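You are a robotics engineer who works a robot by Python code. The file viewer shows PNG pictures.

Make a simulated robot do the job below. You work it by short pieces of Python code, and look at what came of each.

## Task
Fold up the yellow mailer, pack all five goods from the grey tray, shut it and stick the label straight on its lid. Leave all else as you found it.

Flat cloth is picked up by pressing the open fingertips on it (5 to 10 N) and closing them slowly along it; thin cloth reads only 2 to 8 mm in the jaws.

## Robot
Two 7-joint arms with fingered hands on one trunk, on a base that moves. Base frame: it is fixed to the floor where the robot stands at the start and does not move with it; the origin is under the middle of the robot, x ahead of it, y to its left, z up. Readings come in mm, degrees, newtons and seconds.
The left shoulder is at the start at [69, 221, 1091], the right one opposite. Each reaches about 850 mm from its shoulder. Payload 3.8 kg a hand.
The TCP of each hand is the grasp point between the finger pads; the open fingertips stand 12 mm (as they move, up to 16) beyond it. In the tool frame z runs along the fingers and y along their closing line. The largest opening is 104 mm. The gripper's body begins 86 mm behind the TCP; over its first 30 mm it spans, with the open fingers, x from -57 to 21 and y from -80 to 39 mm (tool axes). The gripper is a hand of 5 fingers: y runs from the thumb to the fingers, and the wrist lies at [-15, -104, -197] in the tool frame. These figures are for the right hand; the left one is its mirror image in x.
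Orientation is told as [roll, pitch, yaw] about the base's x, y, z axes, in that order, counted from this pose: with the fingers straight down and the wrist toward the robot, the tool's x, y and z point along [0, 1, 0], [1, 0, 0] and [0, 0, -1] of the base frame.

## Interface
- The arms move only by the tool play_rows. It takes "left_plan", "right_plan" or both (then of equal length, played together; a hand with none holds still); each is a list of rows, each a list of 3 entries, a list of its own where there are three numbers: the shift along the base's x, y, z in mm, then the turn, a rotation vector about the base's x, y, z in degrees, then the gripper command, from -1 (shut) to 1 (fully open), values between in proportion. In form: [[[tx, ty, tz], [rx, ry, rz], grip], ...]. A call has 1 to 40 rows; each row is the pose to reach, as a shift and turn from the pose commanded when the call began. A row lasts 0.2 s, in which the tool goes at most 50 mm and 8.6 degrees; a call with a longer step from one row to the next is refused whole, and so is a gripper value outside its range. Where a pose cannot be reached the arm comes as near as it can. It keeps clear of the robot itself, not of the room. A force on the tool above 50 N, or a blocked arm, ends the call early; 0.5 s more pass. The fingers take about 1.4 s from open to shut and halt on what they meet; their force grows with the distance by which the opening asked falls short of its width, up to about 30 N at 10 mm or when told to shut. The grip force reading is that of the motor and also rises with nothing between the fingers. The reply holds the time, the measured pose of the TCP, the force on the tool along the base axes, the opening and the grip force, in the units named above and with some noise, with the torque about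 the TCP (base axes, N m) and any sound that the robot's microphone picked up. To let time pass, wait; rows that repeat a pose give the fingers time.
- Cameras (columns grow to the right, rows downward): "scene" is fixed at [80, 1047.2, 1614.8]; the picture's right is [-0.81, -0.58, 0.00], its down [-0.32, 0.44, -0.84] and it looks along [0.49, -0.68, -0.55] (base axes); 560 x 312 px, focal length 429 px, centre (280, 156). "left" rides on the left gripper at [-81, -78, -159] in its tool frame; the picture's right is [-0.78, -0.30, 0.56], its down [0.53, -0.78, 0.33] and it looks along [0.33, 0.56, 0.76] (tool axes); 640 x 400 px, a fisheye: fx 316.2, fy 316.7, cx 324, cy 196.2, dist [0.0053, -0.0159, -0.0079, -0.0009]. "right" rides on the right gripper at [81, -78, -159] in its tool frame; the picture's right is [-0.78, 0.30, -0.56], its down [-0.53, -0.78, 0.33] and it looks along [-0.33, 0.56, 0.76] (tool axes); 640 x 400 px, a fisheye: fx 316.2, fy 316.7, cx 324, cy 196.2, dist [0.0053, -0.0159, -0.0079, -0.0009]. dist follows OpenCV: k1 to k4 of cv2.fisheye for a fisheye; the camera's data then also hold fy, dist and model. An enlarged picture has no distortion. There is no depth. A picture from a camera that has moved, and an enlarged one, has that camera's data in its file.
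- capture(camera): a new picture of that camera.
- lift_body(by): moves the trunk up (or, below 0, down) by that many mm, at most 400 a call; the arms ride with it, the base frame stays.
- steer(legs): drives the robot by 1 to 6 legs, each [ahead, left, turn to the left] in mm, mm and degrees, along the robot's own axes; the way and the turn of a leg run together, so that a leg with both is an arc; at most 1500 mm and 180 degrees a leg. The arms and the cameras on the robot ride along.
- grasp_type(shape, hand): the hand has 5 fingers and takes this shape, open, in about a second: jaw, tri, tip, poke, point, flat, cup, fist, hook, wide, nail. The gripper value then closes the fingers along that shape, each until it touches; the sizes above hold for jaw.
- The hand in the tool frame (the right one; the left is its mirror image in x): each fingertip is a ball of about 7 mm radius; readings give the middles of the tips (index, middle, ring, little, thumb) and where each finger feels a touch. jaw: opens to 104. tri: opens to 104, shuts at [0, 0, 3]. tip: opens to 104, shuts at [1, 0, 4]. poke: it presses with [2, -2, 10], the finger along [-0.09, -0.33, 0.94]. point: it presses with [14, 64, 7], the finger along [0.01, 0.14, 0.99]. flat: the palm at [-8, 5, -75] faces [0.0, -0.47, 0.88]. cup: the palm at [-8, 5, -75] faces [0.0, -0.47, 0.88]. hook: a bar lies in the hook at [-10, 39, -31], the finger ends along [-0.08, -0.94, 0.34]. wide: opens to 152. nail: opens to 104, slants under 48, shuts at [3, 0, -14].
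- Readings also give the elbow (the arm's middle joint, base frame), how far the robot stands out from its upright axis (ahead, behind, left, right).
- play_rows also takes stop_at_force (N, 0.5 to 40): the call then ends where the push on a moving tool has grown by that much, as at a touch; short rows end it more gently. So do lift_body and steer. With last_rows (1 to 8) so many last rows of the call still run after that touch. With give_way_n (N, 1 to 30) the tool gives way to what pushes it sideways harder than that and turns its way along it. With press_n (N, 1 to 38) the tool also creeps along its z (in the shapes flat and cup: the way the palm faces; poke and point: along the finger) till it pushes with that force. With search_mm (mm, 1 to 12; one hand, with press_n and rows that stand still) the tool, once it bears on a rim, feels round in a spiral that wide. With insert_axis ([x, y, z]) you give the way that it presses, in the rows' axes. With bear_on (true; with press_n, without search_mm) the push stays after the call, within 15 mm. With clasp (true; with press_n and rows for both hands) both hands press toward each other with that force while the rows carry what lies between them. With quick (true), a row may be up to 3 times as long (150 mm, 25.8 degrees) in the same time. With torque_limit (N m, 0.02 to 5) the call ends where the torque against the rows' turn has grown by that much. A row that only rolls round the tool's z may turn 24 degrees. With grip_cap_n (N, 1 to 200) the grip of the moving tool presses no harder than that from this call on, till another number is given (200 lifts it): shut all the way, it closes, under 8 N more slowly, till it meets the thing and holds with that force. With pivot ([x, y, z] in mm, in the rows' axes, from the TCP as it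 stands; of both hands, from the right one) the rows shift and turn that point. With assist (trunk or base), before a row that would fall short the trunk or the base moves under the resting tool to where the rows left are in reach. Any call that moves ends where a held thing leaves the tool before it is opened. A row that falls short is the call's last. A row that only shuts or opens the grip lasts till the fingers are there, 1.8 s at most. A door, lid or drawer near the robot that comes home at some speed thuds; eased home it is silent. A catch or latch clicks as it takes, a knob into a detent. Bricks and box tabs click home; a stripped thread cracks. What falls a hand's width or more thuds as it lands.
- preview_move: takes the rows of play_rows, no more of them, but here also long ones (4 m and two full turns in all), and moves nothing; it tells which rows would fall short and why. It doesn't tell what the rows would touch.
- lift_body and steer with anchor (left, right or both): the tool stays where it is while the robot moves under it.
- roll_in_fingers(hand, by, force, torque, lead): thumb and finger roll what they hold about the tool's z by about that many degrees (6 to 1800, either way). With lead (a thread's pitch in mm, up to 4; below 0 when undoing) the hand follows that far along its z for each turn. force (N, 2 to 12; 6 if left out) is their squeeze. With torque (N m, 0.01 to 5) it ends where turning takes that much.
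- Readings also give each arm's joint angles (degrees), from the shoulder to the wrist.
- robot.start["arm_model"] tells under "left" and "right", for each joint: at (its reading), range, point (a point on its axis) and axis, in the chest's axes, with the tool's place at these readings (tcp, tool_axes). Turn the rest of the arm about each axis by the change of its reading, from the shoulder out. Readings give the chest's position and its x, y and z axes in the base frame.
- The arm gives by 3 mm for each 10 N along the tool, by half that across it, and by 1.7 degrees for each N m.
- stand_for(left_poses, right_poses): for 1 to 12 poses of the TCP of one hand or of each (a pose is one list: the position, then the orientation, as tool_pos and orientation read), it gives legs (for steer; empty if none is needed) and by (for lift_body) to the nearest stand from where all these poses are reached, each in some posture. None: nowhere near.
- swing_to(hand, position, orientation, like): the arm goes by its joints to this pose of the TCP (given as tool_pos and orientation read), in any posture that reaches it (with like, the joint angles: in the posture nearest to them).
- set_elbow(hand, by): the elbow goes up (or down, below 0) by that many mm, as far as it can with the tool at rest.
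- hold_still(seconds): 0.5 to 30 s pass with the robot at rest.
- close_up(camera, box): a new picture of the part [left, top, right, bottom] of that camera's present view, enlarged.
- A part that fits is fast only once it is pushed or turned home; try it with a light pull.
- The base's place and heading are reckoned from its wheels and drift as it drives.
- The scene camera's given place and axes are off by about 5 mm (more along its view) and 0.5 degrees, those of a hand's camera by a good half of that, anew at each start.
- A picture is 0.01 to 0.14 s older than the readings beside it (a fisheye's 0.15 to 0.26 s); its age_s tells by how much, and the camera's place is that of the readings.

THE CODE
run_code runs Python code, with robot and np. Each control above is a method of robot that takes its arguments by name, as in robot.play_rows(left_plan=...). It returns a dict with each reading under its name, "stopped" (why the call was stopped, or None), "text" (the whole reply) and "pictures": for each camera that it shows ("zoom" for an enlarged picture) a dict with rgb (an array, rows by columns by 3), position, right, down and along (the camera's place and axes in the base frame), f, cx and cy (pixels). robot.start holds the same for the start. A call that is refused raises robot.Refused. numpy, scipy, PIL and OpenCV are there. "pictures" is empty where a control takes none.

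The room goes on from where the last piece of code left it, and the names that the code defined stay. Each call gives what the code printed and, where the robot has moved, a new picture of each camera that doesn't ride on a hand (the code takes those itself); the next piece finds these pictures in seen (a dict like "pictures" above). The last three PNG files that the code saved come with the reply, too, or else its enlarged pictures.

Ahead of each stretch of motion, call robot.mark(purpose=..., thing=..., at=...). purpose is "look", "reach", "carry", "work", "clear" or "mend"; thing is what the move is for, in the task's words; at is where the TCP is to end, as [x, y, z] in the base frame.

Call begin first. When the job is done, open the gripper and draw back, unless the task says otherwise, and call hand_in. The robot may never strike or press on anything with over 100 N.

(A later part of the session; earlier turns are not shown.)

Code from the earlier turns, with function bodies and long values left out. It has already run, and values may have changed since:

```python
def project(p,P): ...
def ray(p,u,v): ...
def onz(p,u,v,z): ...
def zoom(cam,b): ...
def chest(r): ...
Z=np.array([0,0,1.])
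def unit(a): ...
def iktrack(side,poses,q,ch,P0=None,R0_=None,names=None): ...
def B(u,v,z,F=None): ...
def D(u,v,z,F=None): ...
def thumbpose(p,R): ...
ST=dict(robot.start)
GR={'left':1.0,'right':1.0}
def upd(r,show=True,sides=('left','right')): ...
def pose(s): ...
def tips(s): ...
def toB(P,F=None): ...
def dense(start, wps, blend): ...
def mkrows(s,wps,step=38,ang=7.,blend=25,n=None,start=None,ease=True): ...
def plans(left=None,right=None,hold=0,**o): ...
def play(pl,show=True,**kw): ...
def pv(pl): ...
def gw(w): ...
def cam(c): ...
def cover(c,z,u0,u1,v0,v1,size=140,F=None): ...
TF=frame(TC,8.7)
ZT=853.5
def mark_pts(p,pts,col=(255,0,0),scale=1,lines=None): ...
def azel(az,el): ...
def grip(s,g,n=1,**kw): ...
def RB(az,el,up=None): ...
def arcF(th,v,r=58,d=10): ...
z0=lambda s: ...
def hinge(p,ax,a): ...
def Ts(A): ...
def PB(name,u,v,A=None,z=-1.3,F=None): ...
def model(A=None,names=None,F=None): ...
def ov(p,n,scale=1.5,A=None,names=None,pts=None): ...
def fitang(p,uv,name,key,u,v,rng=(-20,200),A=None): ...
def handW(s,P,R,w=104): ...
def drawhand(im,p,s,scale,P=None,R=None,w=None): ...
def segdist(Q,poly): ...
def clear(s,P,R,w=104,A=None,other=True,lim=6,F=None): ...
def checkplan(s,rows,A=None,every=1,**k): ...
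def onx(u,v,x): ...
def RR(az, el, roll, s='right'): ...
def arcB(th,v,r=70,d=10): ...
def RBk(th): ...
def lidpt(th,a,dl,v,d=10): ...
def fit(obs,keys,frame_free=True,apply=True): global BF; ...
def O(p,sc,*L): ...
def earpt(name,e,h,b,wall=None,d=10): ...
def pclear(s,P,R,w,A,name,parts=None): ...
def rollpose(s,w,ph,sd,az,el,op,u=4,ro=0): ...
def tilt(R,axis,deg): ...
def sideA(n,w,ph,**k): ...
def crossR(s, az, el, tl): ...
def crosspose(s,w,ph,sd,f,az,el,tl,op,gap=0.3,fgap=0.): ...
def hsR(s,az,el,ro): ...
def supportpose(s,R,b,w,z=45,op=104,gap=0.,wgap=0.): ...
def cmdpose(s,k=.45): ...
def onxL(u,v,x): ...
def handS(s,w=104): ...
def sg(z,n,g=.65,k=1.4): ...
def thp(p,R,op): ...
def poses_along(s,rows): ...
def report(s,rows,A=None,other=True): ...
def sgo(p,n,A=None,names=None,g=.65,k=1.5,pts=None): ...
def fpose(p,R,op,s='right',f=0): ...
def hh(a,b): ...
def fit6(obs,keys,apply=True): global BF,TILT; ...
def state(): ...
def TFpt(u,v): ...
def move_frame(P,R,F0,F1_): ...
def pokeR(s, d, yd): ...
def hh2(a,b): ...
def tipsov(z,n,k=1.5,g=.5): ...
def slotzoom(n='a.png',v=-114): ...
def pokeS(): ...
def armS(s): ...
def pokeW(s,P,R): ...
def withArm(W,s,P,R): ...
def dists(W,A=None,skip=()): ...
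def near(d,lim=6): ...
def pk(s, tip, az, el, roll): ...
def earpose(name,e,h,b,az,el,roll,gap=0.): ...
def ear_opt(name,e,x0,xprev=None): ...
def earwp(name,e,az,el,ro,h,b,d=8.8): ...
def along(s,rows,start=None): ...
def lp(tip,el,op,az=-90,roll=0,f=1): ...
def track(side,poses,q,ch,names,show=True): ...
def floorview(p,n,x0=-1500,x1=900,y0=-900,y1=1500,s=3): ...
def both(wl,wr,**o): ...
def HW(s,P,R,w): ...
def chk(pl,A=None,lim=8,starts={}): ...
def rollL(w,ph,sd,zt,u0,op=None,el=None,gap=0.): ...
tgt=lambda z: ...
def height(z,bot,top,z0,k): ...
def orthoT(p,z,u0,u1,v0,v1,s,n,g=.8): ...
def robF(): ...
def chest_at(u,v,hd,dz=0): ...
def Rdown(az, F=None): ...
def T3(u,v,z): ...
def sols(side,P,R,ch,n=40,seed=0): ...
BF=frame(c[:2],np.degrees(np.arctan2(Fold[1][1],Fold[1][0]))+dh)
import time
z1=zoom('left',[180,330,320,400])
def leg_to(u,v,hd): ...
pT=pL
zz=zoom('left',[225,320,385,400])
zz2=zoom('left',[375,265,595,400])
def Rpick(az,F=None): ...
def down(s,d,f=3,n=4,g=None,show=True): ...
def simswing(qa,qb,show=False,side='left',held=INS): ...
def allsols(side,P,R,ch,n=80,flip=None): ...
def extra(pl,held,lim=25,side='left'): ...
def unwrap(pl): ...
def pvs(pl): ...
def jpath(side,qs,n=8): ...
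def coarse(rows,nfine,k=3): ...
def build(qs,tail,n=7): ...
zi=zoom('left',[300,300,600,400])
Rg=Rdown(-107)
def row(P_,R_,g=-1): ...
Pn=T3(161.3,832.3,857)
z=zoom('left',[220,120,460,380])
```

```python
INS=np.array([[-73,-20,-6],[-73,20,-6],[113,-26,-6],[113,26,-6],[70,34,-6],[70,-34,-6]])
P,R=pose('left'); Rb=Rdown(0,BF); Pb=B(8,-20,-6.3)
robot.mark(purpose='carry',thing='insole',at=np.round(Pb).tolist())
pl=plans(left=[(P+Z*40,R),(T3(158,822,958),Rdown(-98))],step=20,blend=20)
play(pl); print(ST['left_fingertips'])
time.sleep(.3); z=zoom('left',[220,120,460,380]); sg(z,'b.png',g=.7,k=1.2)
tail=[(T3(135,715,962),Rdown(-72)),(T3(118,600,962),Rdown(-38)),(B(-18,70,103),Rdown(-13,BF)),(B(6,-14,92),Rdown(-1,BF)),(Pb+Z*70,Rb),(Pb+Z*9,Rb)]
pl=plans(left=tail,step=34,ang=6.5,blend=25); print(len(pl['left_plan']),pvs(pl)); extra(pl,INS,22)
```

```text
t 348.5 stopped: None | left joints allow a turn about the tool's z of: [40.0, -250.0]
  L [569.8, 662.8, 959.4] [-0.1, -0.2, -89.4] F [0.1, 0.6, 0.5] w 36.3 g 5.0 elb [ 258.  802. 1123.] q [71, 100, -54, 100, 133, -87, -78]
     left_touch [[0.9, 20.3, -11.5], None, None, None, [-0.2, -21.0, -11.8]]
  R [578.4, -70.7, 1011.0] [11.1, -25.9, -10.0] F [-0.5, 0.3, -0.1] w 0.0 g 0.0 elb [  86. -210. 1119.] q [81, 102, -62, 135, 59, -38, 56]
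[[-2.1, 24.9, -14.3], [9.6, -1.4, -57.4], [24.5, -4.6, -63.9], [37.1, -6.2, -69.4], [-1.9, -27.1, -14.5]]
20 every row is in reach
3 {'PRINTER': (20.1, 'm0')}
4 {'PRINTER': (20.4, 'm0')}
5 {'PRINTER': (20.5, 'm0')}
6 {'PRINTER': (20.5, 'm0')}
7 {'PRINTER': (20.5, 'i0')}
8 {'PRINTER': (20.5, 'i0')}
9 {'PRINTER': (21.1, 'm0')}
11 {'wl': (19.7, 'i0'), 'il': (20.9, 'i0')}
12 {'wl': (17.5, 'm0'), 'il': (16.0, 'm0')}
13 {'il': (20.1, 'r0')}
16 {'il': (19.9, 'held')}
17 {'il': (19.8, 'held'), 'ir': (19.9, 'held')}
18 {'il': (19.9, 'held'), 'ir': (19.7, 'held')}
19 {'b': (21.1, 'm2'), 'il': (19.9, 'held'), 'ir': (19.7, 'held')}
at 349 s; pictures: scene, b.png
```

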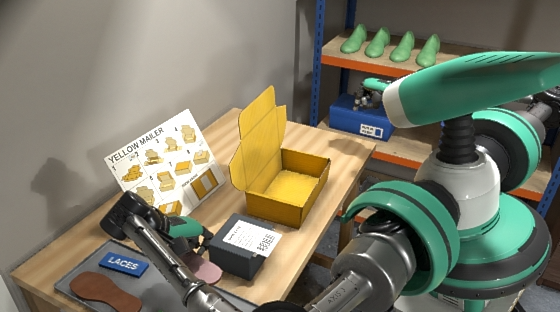

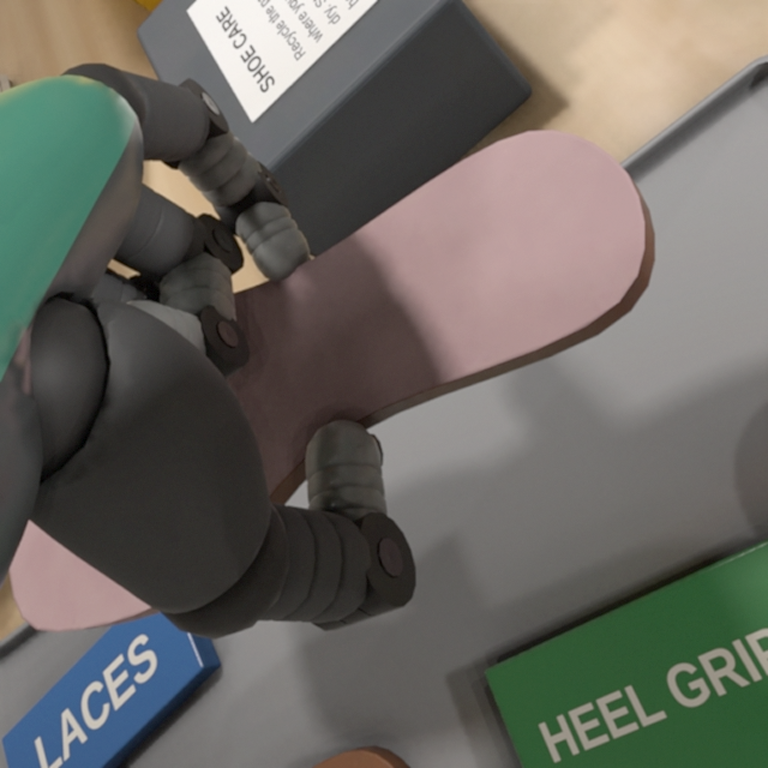

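```python
play(pl); time.sleep(.3); pL=cam('left'); sgo(pL,'a.png',names=['base','f','b','il','ir']); print(toB(pose('left')[0]))
```

```text
t 353.2 stopped: None | left joints allow a turn about the tool's z of: [250.0, -80.0]
  L [623.7, 231.6, 855.4] [0.0, 0.1, 12.0] F [-0.8, 0.2, -0.4] w 36.4 g 4.9 elb [ 516.  554. 1054.] q [94, 23, -89, 109, 46, -100, 103]
     left_touch [[0.5, 20.6, -12.3], None, None, None, [-1.4, -20.9, -12.3]]
  R [578.3, -70.9, 1011.0] [11.1, -25.9, -10.0] F [0.3, -0.6, -0.1] w 0.0 g 0.1 elb [  86. -210. 1119.] q [81, 102, -62, 135, 59, -38, 56]
[  6.3 -19.1   1.9]
at 353 s; pictures: scene, a.png
```

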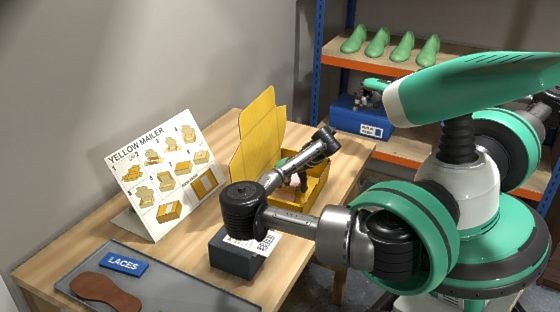

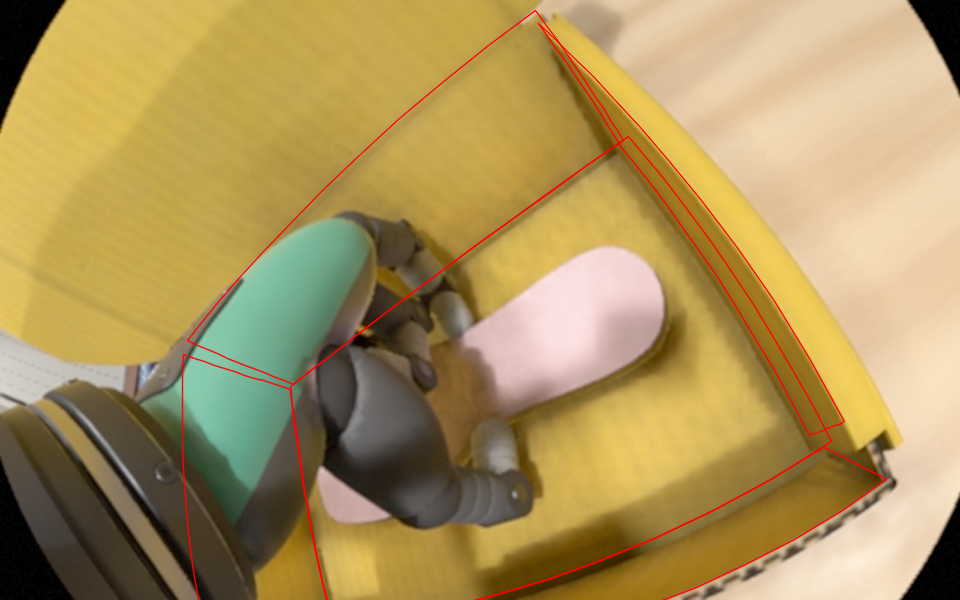

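```python
down('left',D(1,-2,-13),f=2,n=3)
P,R=pose('left'); print(toB(P))
robot.mark(purpose='clear',thing='insole',at=np.round(P+Z*105).tolist())
rows=[[[0,0,.8],[0,0,0],gw(48)]]+[[[0,0,z_],[0,0,0],gw(48)] for z_ in (2,14,50,90,108)]
play({'left_plan':rows}); time.sleep(.3)
pL=cam('left'); sgo(pL,'a.png',names=['base'])
c=project(cam('scene'),pose('left')[0]+Z*30)[0]; zs=zoom('scene',[int(c[0]-28),int(c[1]-28),int(c[0]+28),int(c[1]+28)]); sg(zs,'b.png',g=.6,k=1.3)
pR=cam('right'); sg(pR,'c.png')
```

```text
t 354.5 stopped: stopped in row 3 (left hand): the force on the tool changed by as much as was asked; the commanded pose now lies on the row's line, as far along as the tool got | left joints allow a turn about the tool's z of: [250.0, -80.0] / stopped in row 3 (left hand): the force on the tool changed by as much as was asked; the commanded pose now lies on the row's line, as far along as the tool got
  L [626.2, 230.0, 847.2] [0.0, 0.1, 12.0] F [0.1, 0.4, 0.4] w 36.1 g 5.7 elb [ 515.  552. 1053.] q [93, 23, -89, 108, 46, -100, 103]
     left_touch [[1.6, 20.4, -11.9], None, None, None, [-0.1, -20.4, -11.0]]
  R [578.4, -71.0, 1010.8] [11.1, -25.9, -10.0] F [-0.6, 0.3, 0.3] w 0.0 g 0.0 elb [  86. -210. 1119.] q [81, 102, -62, 135, 59, -38, 56]
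[  8.4 -21.2  -6.3]
t 357.0 stopped: None | left joints allow a turn about the tool's z of: [230.0, -110.0]
  L [626.1, 231.0, 956.0] [0.0, 0.0, 12.0] F [0.3, -0.7, -0.5] w 49.0 g 0.0 elb [ 516.  553. 1124.] q [108, 23, -86, 108, 61, -103, 101]
  R [578.4, -71.0, 1011.1] [11.1, -25.9, -10.0] F [0.0, 0.0, -0.5] w 0.0 g 0.0 elb [  86. -209. 1118.] q [81, 102, -61, 136, 59, -38, 56]
at 357 s; pictures: scene, a.png, b.png, c.png
```

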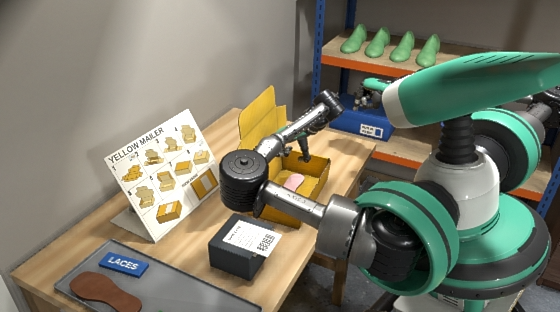

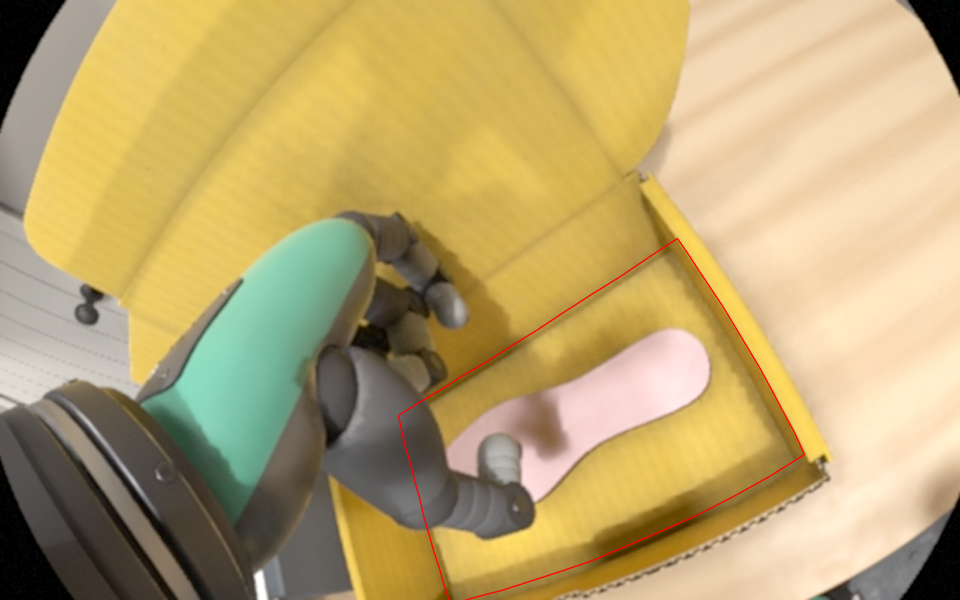

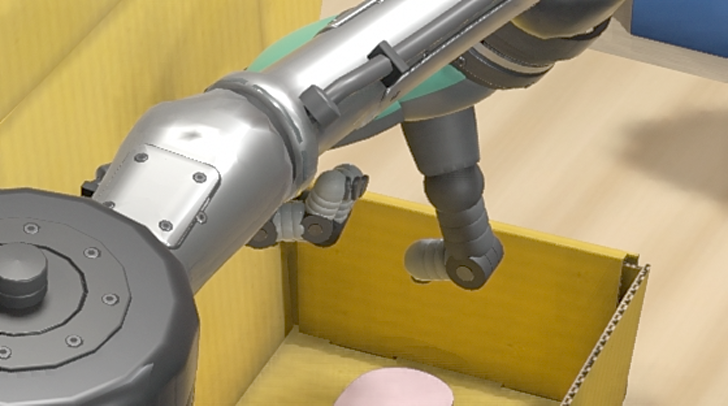

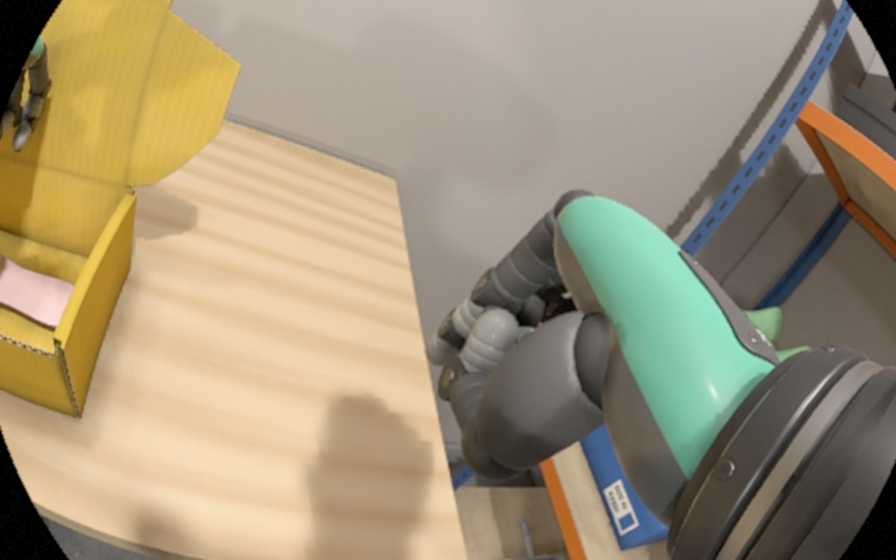

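```python
z=zoom('left',[250,140,370,260]); tipsov(z,'a.png',k=1.4,g=.7)
orthoT(zz,860,230,470,840,980,4.5,'b.png',g=.8)
P,R=pose('left')
for az,u_ in ((90,315),(100,315)):
    Pg=T3(u_,903,848); Rg=Rdown(az)
    W=[(T3(125,560,968),Rdown(30)),(T3(200,760,965),Rdown(62)),(Pg+Z*70,Rg),(Pg,Rg)]
    pl=plans(left=W,step=46,ang=8); print(az,len(pl['left_plan']),pvs(pl)); extra(pl,np.zeros((1,3)),30)
    print([(round(s[0]),np.round(s[1]).astype(int).tolist(),int(s[2][2])) for s in allsols('left',Pg,Rg,chest(ST),n=50,flip=-1)])
```

```text
90 15 every row is in reach
0 {'lid': (21.7, 'm2')}
1 {'lid': (27.6, 'm2')}
2 {'ebl': (27.7, 'm0'), 'wl': (23.5, 'm0'), 'il': (21.5, 'm0')}
3 {'wl': (27.8, 'th0'), 'il': (28.0, 'th0')}
4 {'PRINTER': (26.1, 'm0')}
5 {'PRINTER': (25.4, 'i0')}
6 {'PRINTER': (24.8, 'i0')}
7 {'PRINTER': (25.6, 'th0')}
8 {'PRINTER': (23.5, 'th0')}
[(1, [56, 60, -33, 81, 30, -114, 104], 993), (0, [-35, 147, -4, 81, 112, -62, 122], 1239), (0, [48, 24, 13, 81, -29, -115, 69], 896), (0, [-66, 112, 66, 81, 65, -97, 121], 1109), (17, [-49, 117, 41, 81, 75, -90, 123], 1147), (14, [-36, 133, 11, 81, 95, -74, 125], 1208), (9, [81, 68, -70, 81, 49, -106, 115], 1054), (12, [95, 69, -89, 81, 56, -103, 117], 1077), (20, [61, -1, 42, 81, -67, -95, 51], 919), (11, [75, -12, 63, 81, -88, -80, 48], 975), (8, [111, -15, 110, 81, -135, -51, 60], 1128), (0, [125, -7, 129, 81, -164, -44, 76], 1189), (0, [135, 4, 146, 81, 164, -44, 96], 1230)]
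100 16 every row is in reach
0 {'lid': (21.6, 'm2')}
1 {'lid': (27.3, 'm2')}
2 {'ebl': (27.8, 'm0'), 'wl': (24.3, 'm0'), 'il': (21.6, 'm0')}
3 {'efl': (29.4, 'th0'), 'wl': (27.1, 'th0'), 'il': (26.6, 'th0')}
4 {'PRINTER': (26.2, 'm0')}
5 {'PRINTER': (25.5, 'i0')}
6 {'PRINTER': (24.9, 'i0')}
7 {'PRINTER': (24.6, 'm0')}
8 {'PRINTER': (24.7, 'th0')}
9 {'PRINTER': (25.3, 'th0')}
[(0, [54, 18, 19, 75, -41, -115, 72], 906), (0, [-66, 116, 64, 75, 70, -100, 127], 1112), (15, [-51, 122, 41, 75, 81, -92, 129], 1149), (6, [-39, 141, 5, 75, 109, -73, 128], 1215), (0, [70, 62, -53, 75, 41, -115, 117], 1025), (5, [83, 65, -72, 75, 51, -110, 121], 1053), (16, [64, 0, 43, 75, -72, -99, 61], 932), (13, [78, -10, 64, 75, -93, -84, 59], 986), (11, [109, -12, 109, 75, -138, -59, 72], 1121), (0, [122, -5, 128, 75, -164, -53, 85], 1176)]
at 357 s; pictures: scene, a.png, b.png
```

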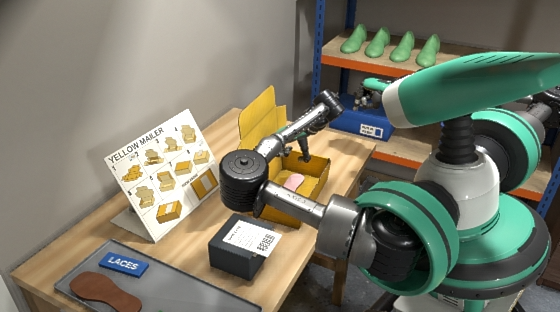

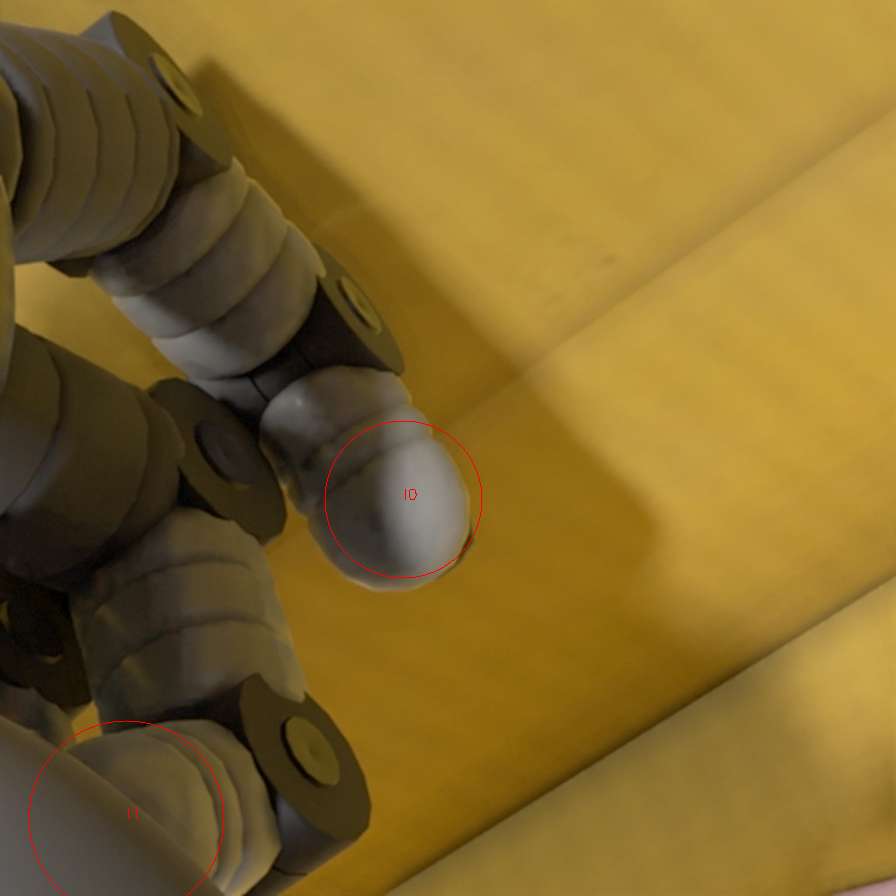

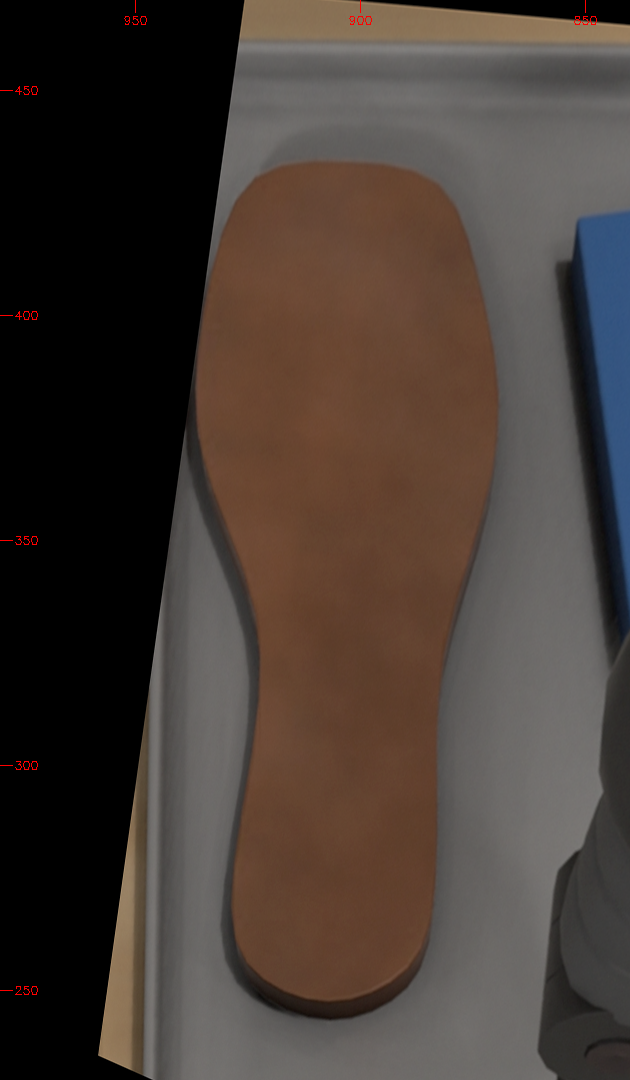

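```python
P,R=pose('left')
def tool_on_x(p,px,py,x):
    o,d=ray(p,px,py); o=R.T@(o-P); d=R.T@d; return o+d*(x-o[0])/d[0]
for nm,px in (('DIP',(362,305)),('PIP',(177,85))):
    print(nm,[np.round(tool_on_x(z,(px[0]+12)/1.4,(px[1]-10)/1.4,x),1).tolist() for x in (-10,-12,-14)])
print(ST['left_fingertips'])
# rim height from the early picture of the near-left corner
print(height(z1,(876,700),(850,705),851,1.5))
zr_=pT
for zz_ in (858,862,866):
    print(zz_,toB(onz(zz,960/1.5,852/1.5,zz_),TF),toB(onz(zz2,350/1.5,497/1.5,zz_),TF),toB(onz(zi,400/1.4,598/1.4,zz_),TF))
```

```text
DIP [[-10.0, 43.0, -22.8], [-12.0, 39.7, -26.6], [-14.0, 36.3, -30.4]]
PIP [[-10.0, 58.2, -41.4], [-12.0, 54.4, -44.7], [-14.0, 50.6, -48.0]]
[[-1.1, 30.7, -12.8], [8.6, -3.6, -47.0], [24.4, -6.9, -55.0], [36.1, -8.2, -62.3], [-0.6, -32.2, -13.4]]
7.25
858 [230.6 945.7   4.5] [114.9 948.2   4.5] [115.1 947.8   4.5]
862 [228.6 945.    8.5] [114.4 947.5   8.5] [114.  946.9   8.5]
866 [226.5 944.4  12.5] [113.8 946.8  12.5] [113.  945.9  12.5]
at 357 s; pictures: none, as the robot has not moved
```

```python
Pg=T3(320,902.5,848); Rg=Rdown(90)
W=[(T3(125,560,968),Rdown(30)),(T3(200,760,965),Rdown(62)),(Pg+Z*60,Rg),(Pg+Z*12,Rg)]
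pl=plans(left=W,step=46,ang=8)
P0,R0=pose('left')
back=[row(Pg,Rg),row(Pg+Z*70,Rg),row(T3(200,780,962),Rdown(65)),row(T3(125,600,962),Rdown(35)),row(B(0,40,103),Rdown(5,BF)),row(B(8,20,80),Rdown(0,BF)),row(B(8,20,0),Rdown(0,BF))]
t=pvs({'left_plan':pl['left_plan']+back}); print(t)
if t.startswith('every'):
    robot.mark(purpose='reach',thing='second insole',at=np.round(Pg).tolist())
    play(pl); time.sleep(.3)
    z=zoom('left',[220,120,460,380]); tipsov(z,'a.png',k=1.4,g=.7)
    orthoT(z,860,280,370,830,960,7,'b.png'); print(np.round(toB(tips('left'),TF)+[0,0,ZT],1)[[0,4]])
```

```text
every row is in reach
t 360.5 stopped: None | left joints allow a turn about the tool's z of: [190.0, -60.0]
  L [714.9, 768.1, 857.6] [0.0, 0.2, 98.6] F [0.6, 0.4, 0.2] w 49.0 g 0.1 elb [ 404.  740. 1125.] q [120, 66, -122, 80, 68, -95, 121]
  R [578.3, -70.8, 1010.8] [11.1, -25.9, -10.0] F [0.0, -0.4, -0.7] w 0.0 g 0.2 elb [  85. -209. 1122.] q [80, 102, -62, 135, 58, -38, 57]
[[319.9 933.9 870.3]
 [319.3 871.  871.1]]
at 361 s; pictures: scene, a.png, b.png
```

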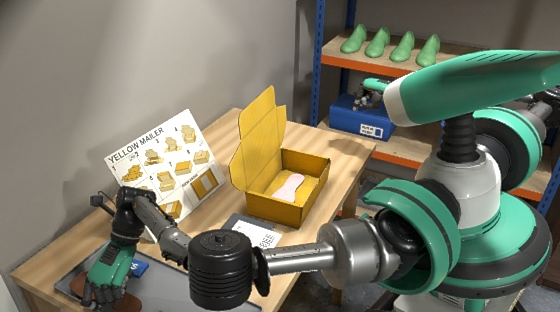

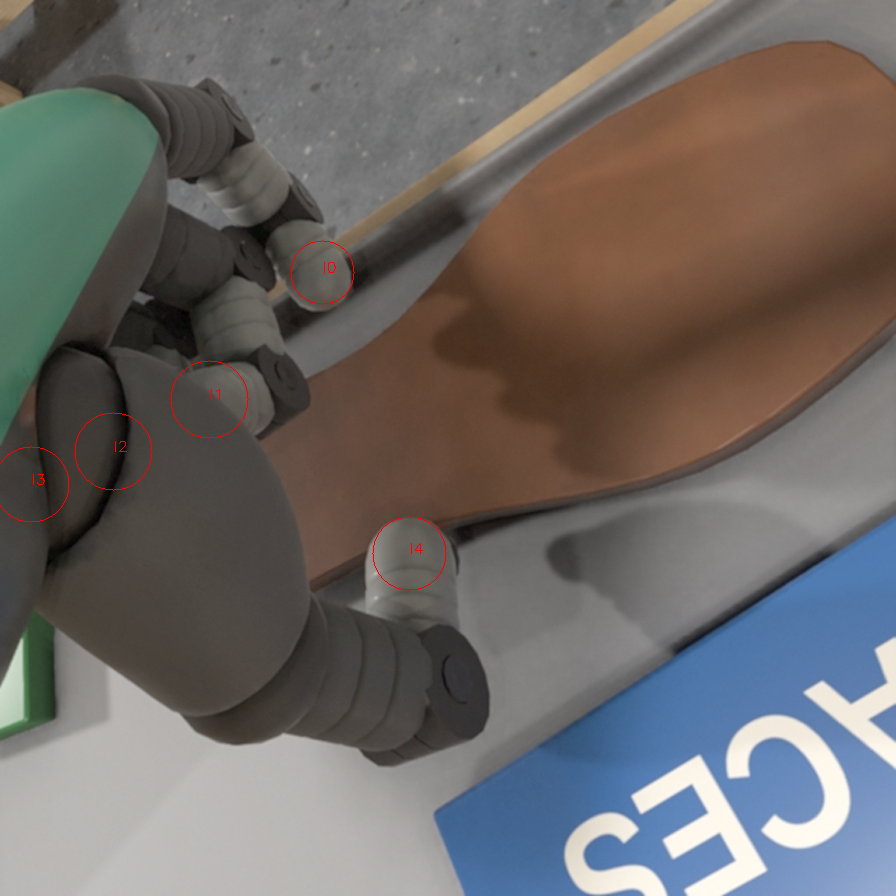

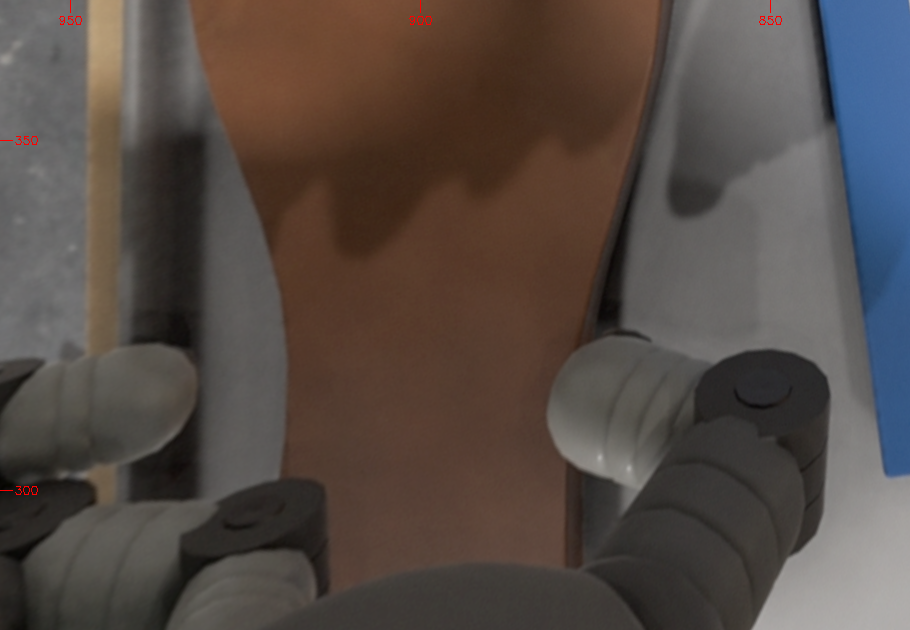

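```python
d1=-4.3*TF[2]
g=GR['left']
play({'left_plan':[[(d1-1*Z).tolist(),[0,0,0],g],[(d1-6*Z).tolist(),[0,0,0],g],[(d1-10*Z).tolist(),[0,0,0],g],[(d1-14*Z).tolist(),[0,0,0],g]]},stop_at_force=3)
print(np.round(toB(tips('left'),TF)+[0,0,ZT],1)[[0,4]])
if ST['left_tool_pos'][2]<850:
    play({'left_plan':[[[0,0,0],[0,0,0],-1]]*3},press_n=3,grip_cap_n=5)
    print(ST['left_fingertips'])
time.sleep(.3); z=zoom('left',[220,120,460,380]); sg(z,'a.png',g=.7,k=1.4)
```

```text
t 361.9 stopped: stopped in row 4 (left hand): the force on the tool changed by as much as was asked; the commanded pose now lies on the row's line, as far along as the tool got | left joints allow a turn about the tool's z of: [190.0, -60.0] / stopped in row 4 (left hand): the force on the tool changed by as much as was asked; the commanded pose now lies on the row's line, as far along as the tool got
  L [716.4, 764.1, 850.9] [0.1, 0.1, 98.6] F [-0.4, -0.1, 1.5] w 49.0 g 0.0 elb [ 410.  737. 1122.] q [118, 65, -122, 80, 68, -95, 121]
     left_touch [[0.1, 43.1, -10.7], None, None, None, None]
  R [578.3, -70.8, 1010.9] [11.1, -25.9, -10.0] F [0.2, -1.5, 0.8] w 0.0 g 0.0 elb [  85. -209. 1122.] q [80, 102, -62, 135, 58, -38, 57]
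[[320.8 929.7 863.6]
 [320.2 866.8 864.4]]
at 362 s; pictures: scene, a.png
```

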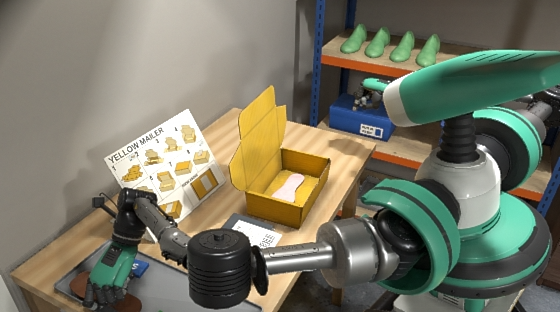

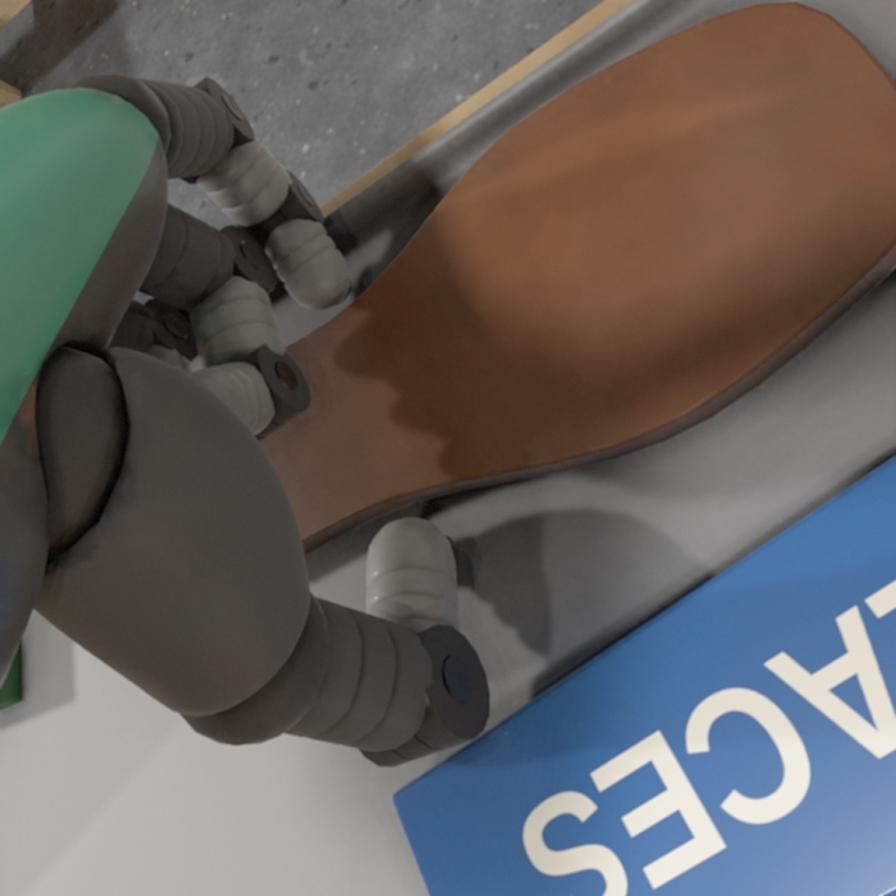

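```python
d1=(-1.5*TF[2]).tolist(); g=gw(43)
play({'left_plan':[[d1,[0,0,0],g]]*5},press_n=3,grip_cap_n=5)
print(np.round(toB(tips('left'),TF)+[0,0,ZT],1)[[0,4]])
if ST['left_tool_pos'][2]<849.6:
    play({'left_plan':[[[0,0,0],[0,0,0],-1]]*3},press_n=3,grip_cap_n=5)
    print(ST['left_fingertips'])
time.sleep(.3); z=zoom('left',[220,120,460,380]); sg(z,'a.png',g=.7,k=1.4)
```

```text
t 363.1 stopped: None | left joints allow a turn about the tool's z of: [190.0, -60.0]
  L [716.4, 760.9, 849.3] [0.1, -0.1, 98.6] F [-0.1, -0.1, 2.9] w 42.8 g 0.0 elb [ 411.  741. 1125.] q [118, 65, -121, 80, 68, -95, 122]
     left_mean force [0.01, -0.09, 2.09]
     left_touch [[-0.3, 44.6, -12.0], None, None, None, None]
  R [578.0, -71.2, 1010.9] [11.1, -25.9, -10.0] F [0.4, 0.6, 0.2] w 0.0 g 0.1 elb [  85. -209. 1122.] q [80, 102, -62, 135, 58, -38, 57]
     right_mean force [-0.16, 0.1, -0.09]
[[319.5 925.5 863.7]
 [320.9 867.1 864.1]]
t 364.6 stopped: None | left joints allow a turn about the tool's z of: [190.0, -60.0]
  L [715.9, 761.1, 849.1] [0.1, -0.1, 98.6] F [-0.2, -0.9, 2.7] w 36.1 g 4.8 elb [ 411.  741. 1125.] q [118, 65, -121, 80, 68, -95, 122]
     left_mean force [-0.21, -0.43, 2.5]
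     left_touch [[-3.1, 19.8, -12.6], None, None, None, [-4.7, -20.8, -11.0]]
  R [578.0, -71.2, 1011.0] [11.1, -25.9, -10.0] F [0.5, -0.5, -0.4] w 0.0 g 0.1 elb [  85. -209. 1122.] q [80, 102, -62, 135, 58, -38, 57]
     right_mean force [0.03, 0.38, -0.12]
[[-1.9, 24.7, -14.0], [8.6, -2.8, -55.6], [24.6, -7.0, -62.6], [35.3, -7.2, -67.3], [-2.4, -26.2, -15.1]]
at 365 s; pictures: scene, a.png
```

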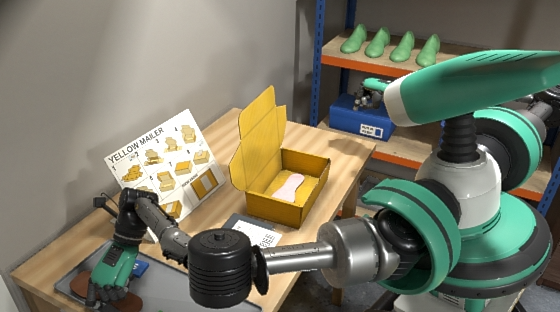

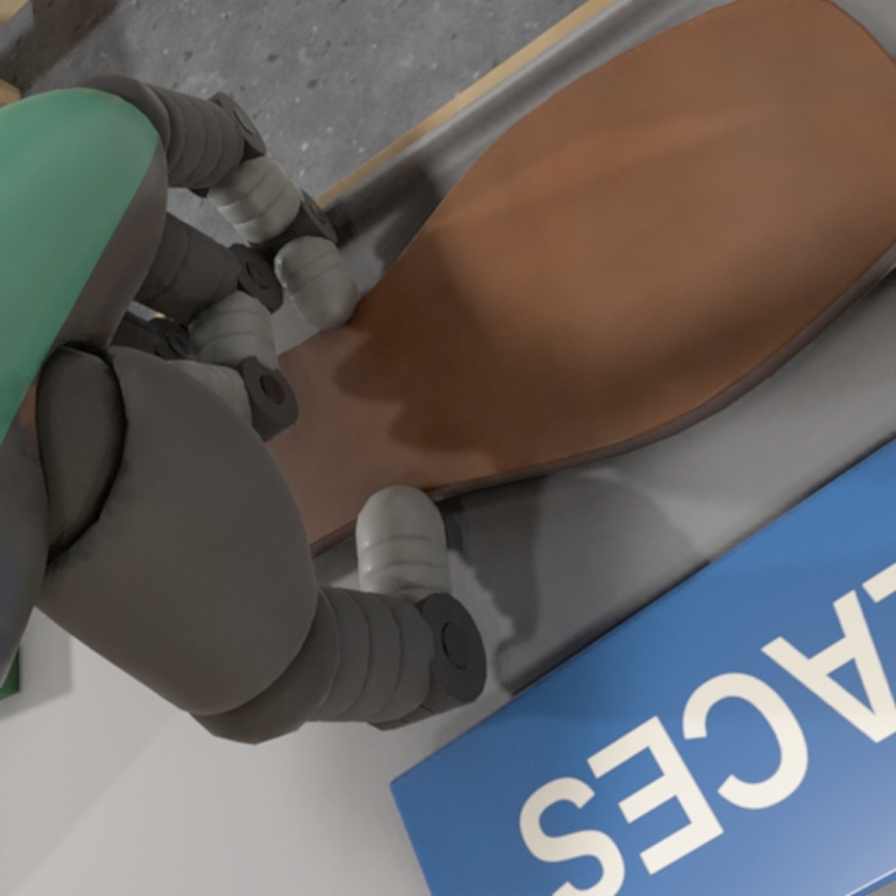

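```python
INSA=INS*[-1,1,1]; Rb=Rdown(0,BF); Pb=B(8,20,0)
robot.mark(purpose='carry',thing='second insole',at=np.round(Pb).tolist())
play({'left_plan':[[[0,0,z_],[0,0,0],-1] for z_ in (3,8,15,23)]}); print(ST['left_fingertips'])
time.sleep(.3); z=zoom('left',[220,120,460,380]); sg(z,'a.png',g=.7,k=1.2)
P,R=pose('left')
tail=[(P+Z*45-8*TF[2],R),(T3(230,810,962),Rdown(70)),(T3(135,680,962),Rdown(45)),(T3(95,560,962),Rdown(20)),(B(-5,40,100),Rdown(3,BF)),(Pb+Z*75,Rb),(Pb+Z*9,Rb)]
pl=plans(left=tail,step=34,ang=6.5,blend=30); print(len(pl['left_plan']),pvs(pl)); extra(pl,INSA,19)
```

```text
t 365.8 stopped: None | left joints allow a turn about the tool's z of: [190.0, -60.0]
  L [717.9, 761.3, 870.7] [0.2, 0.1, 98.7] F [0.3, 0.2, -0.5] w 35.8 g 5.3 elb [ 409.  740. 1128.] q [120, 66, -120, 80, 68, -97, 120]
     left_touch [[-3.5, 20.9, -12.4], None, None, None, [-5.4, -21.3, -10.2]]
  R [578.3, -70.8, 1011.1] [11.1, -25.9, -10.0] F [0.1, -0.1, 0.0] w 0.0 g 0.1 elb [  85. -209. 1122.] q [80, 102, -62, 135, 58, -38, 57]
[[-1.9, 24.7, -14.0], [9.7, -3.0, -56.8], [25.1, -7.2, -64.3], [36.1, -6.0, -68.7], [-2.4, -26.2, -15.1]]
21 every row is in reach
9 {'dl': (18.3, 'held')}
10 {'dl': (12.3, 'held')}
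11 {'dl': (15.2, 'held')}
14 {'wl': (18.7, 'i0'), 'il': (18.4, 'i0')}
15 {'il': (16.8, 'm0')}
at 366 s; pictures: scene, a.png
```

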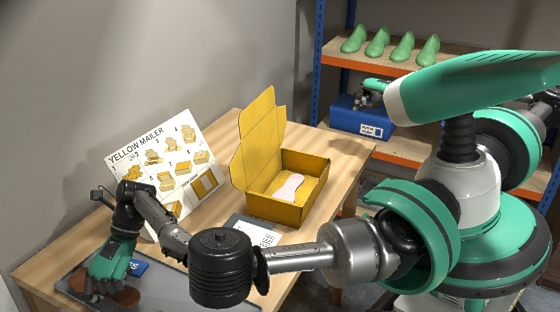

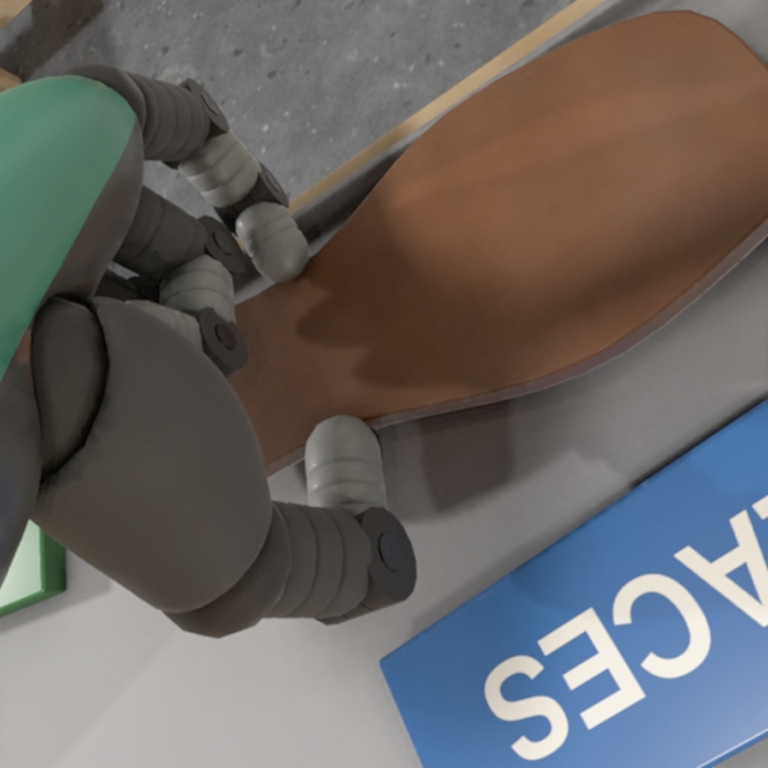

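```python
tail=[(P+Z*45-8*TF[2],R),(T3(225,810,965),Rdown(68)),(T3(122,690,965),Rdown(42)),(T3(92,565,965),Rdown(17)),(B(-5,40,104),Rdown(3,BF)),(Pb+Z*80,Rb),(Pb+Z*12,Rb)]
pl=plans(left=tail,step=34,ang=6.5,blend=30); t=pvs(pl); print(len(pl['left_plan']),t); extra(pl,INSA,19)
if t.startswith('every'):
    play(pl); time.sleep(.3); pL=cam('left'); sgo(pL,'a.png',names=['base']); print(toB(pose('left')[0]))
```

```text
22 every row is in reach
t 370.8 stopped: None | left joints allow a turn about the tool's z of: [250.0, -80.0]
  L [615.9, 270.4, 865.1] [-0.4, 0.0, 12.1] F [-0.6, -0.1, -0.4] w 36.0 g 5.0 elb [ 502.  575. 1170.] q [118, 27, -112, 116, 62, -84, 115]
     left_touch [[-1.3, 20.9, -11.6], None, None, None, [-5.9, -20.1, -10.1]]
  R [578.2, -70.8, 1011.0] [11.1, -25.9, -10.0] F [0.4, 0.0, 0.3] w 0.0 g 0.1 elb [  85. -209. 1124.] q [80, 101, -63, 135, 57, -38, 57]
[ 6.7 20.5 11.6]
at 371 s; pictures: scene, a.png
```

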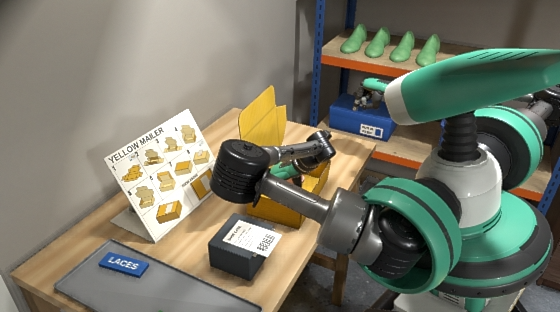

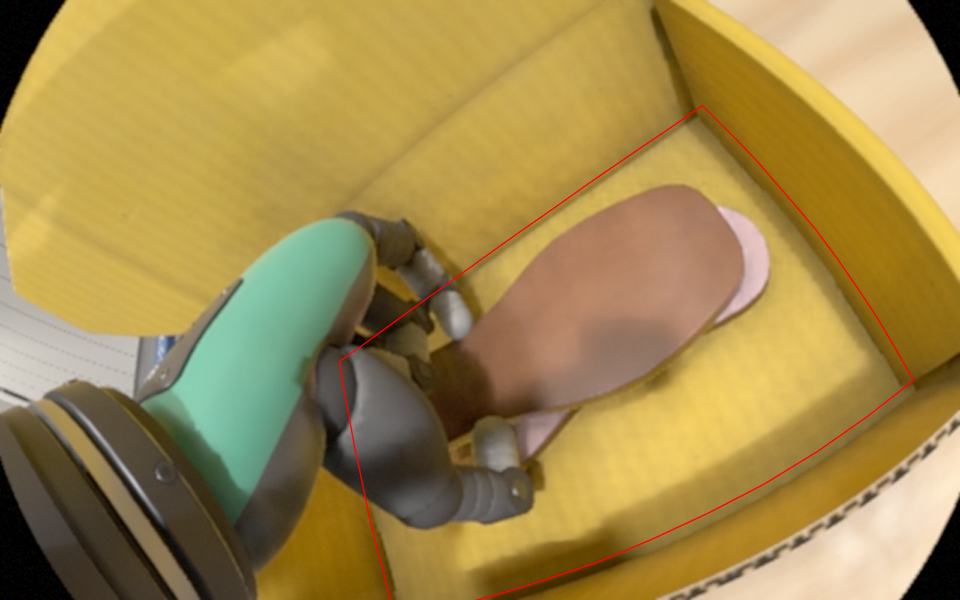

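```python
zLc=z
down('left',D(1,-3,-16),f=2,n=3)
P,R=pose('left'); print(toB(P))
a=onz(zLc,381/1.2,660/1.2,863.5); b=onz(zLc,766/1.2,400/1.2,863.5); print('laces edge',toB(a,TF),toB(b,TF))
for px in ((91,360),(121,526)): print(toB(onz(zz,px[0]/1.5,px[1]/1.5,863.5),TF))
orthoT(zLc,863.5,280,400,780,880,6,'a.png');
```

```text
t 372.0 stopped: stopped in row 3 (left hand): the force on the tool changed by as much as was asked; the commanded pose now lies on the row's line, as far along as the tool got | left joints allow a turn about the tool's z of: [250.0, -80.0] / stopped in row 3 (left hand): the force on the tool changed by as much as was asked; the commanded pose now lies on the row's line, as far along as the tool got
  L [616.4, 269.9, 856.4] [-0.3, -0.2, 12.2] F [1.2, -1.0, -0.6] w 36.1 g 4.7 elb [ 505.  572. 1164.] q [117, 26, -113, 116, 61, -83, 115]
     left_touch [[-2.7, 21.5, -12.6], None, None, None, [-5.2, -20.8, -9.9]]
  R [578.3, -71.0, 1010.9] [11.1, -25.9, -10.0] F [1.1, -0.1, -0.8] w 0.0 g 0.1 elb [  85. -209. 1124.] q [80, 101, -63, 135, 57, -38, 57]
[ 7.1 19.9  2.9]
laces edge [301.1 835.   10. ] [395.3 848.9  10. ]
[422.  813.9  10. ]
[416.5 852.1  10. ]
at 372 s; pictures: scene, a.png
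```

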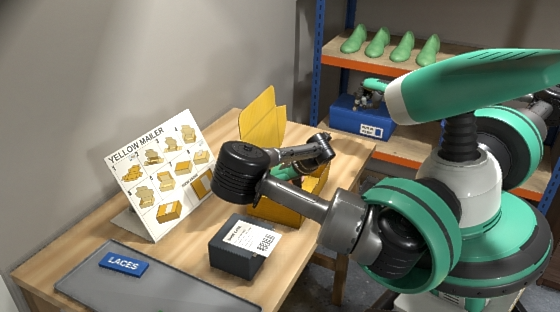

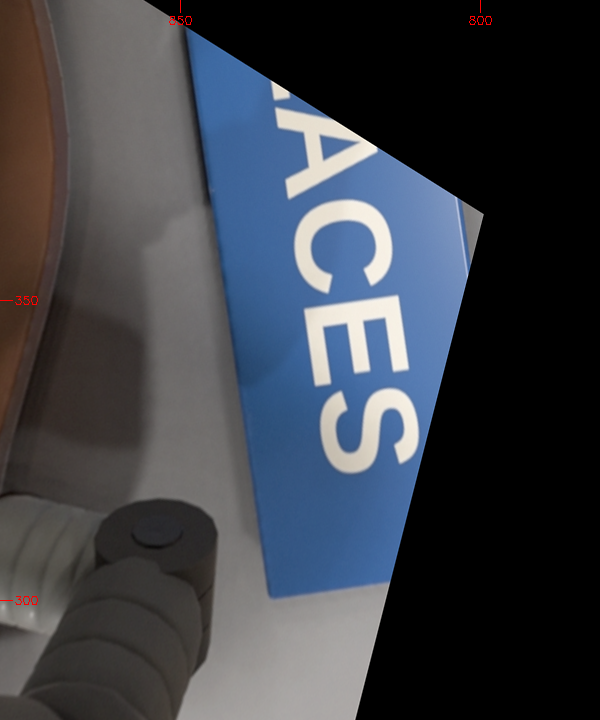

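```python
P,R=pose('left'); Pg=T3(360,823.4,848); Rg=Rdown(-81.6)
GR['left']=gw(48)
W=[(P+Z*90,R,gw(48)),(B(-10,90,112),Rdown(-15,BF)),(T3(150,650,968),Rdown(-50)),(T3(290,800,950),Rdown(-75)),(Pg+Z*55,Rg),(Pg+Z*15,Rg)]
rows=[[[0,0,.5],[0,0,0],gw(48)]]+mkrows('left',W,step=46,ang=8,blend=30)
pl={'left_plan':rows}; extra(pl,np.zeros((1,3)),18)
P0,R0=P,R
back=[row(Pg,Rg),row(Pg+Z*70,Rg),row(T3(200,730,965),Rdown(-65)),row(T3(125,600,962),Rdown(-38)),row(B(0,60,103),Rdown(-5,BF)),row(B(8,38,80),Rdown(0,BF)),row(B(8,38,6),Rdown(0,BF))]
t=pvs({'left_plan':rows+back}); print(len(rows),t)
if t.startswith('every'):
    robot.mark(purpose='reach',thing='laces pack',at=np.round(Pg).tolist())
    play(pl); time.sleep(.3)
    z=zoom('left',[220,120,460,380]); tipsov(z,'a.png',k=1.4,g=.7)
    orthoT(z,863.5,290,420,760,880,6,'b.png'); print(np.round(toB(tips('left'),TF)+[0,0,ZT],1)[[0,4]])
else: GR['left']=-1
```

```text
0 {'b': (12.2, 'm2')}
1 {'b': (14.5, 'm2')}
7 {'dl': (15.4, 'r2')}
8 {'dl': (17.8, 'r2')}
18 every row is in reach
t 376.9 stopped: None | left joints allow a turn about the tool's z of: [10.0, -210.0]
  L [767.2, 694.9, 863.6] [0.0, -0.1, -73.1] F [-0.1, -0.1, -0.6] w 47.7 g 0.0 elb [ 434.  716. 1104.] q [104, 58, -107, 41, 140, -79, -90]
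  R [578.0, -70.8, 1011.4] [11.1, -25.9, -10.0] F [0.7, 0.3, -0.8] w 0.0 g 0.0 elb [  84. -209. 1127.] q [80, 101, -63, 135, 57, -37, 58]
[[362.5 792.7 876.9]
 [353.9 854.  877.6]]
at 377 s; pictures: scene, a.png, b.png
```

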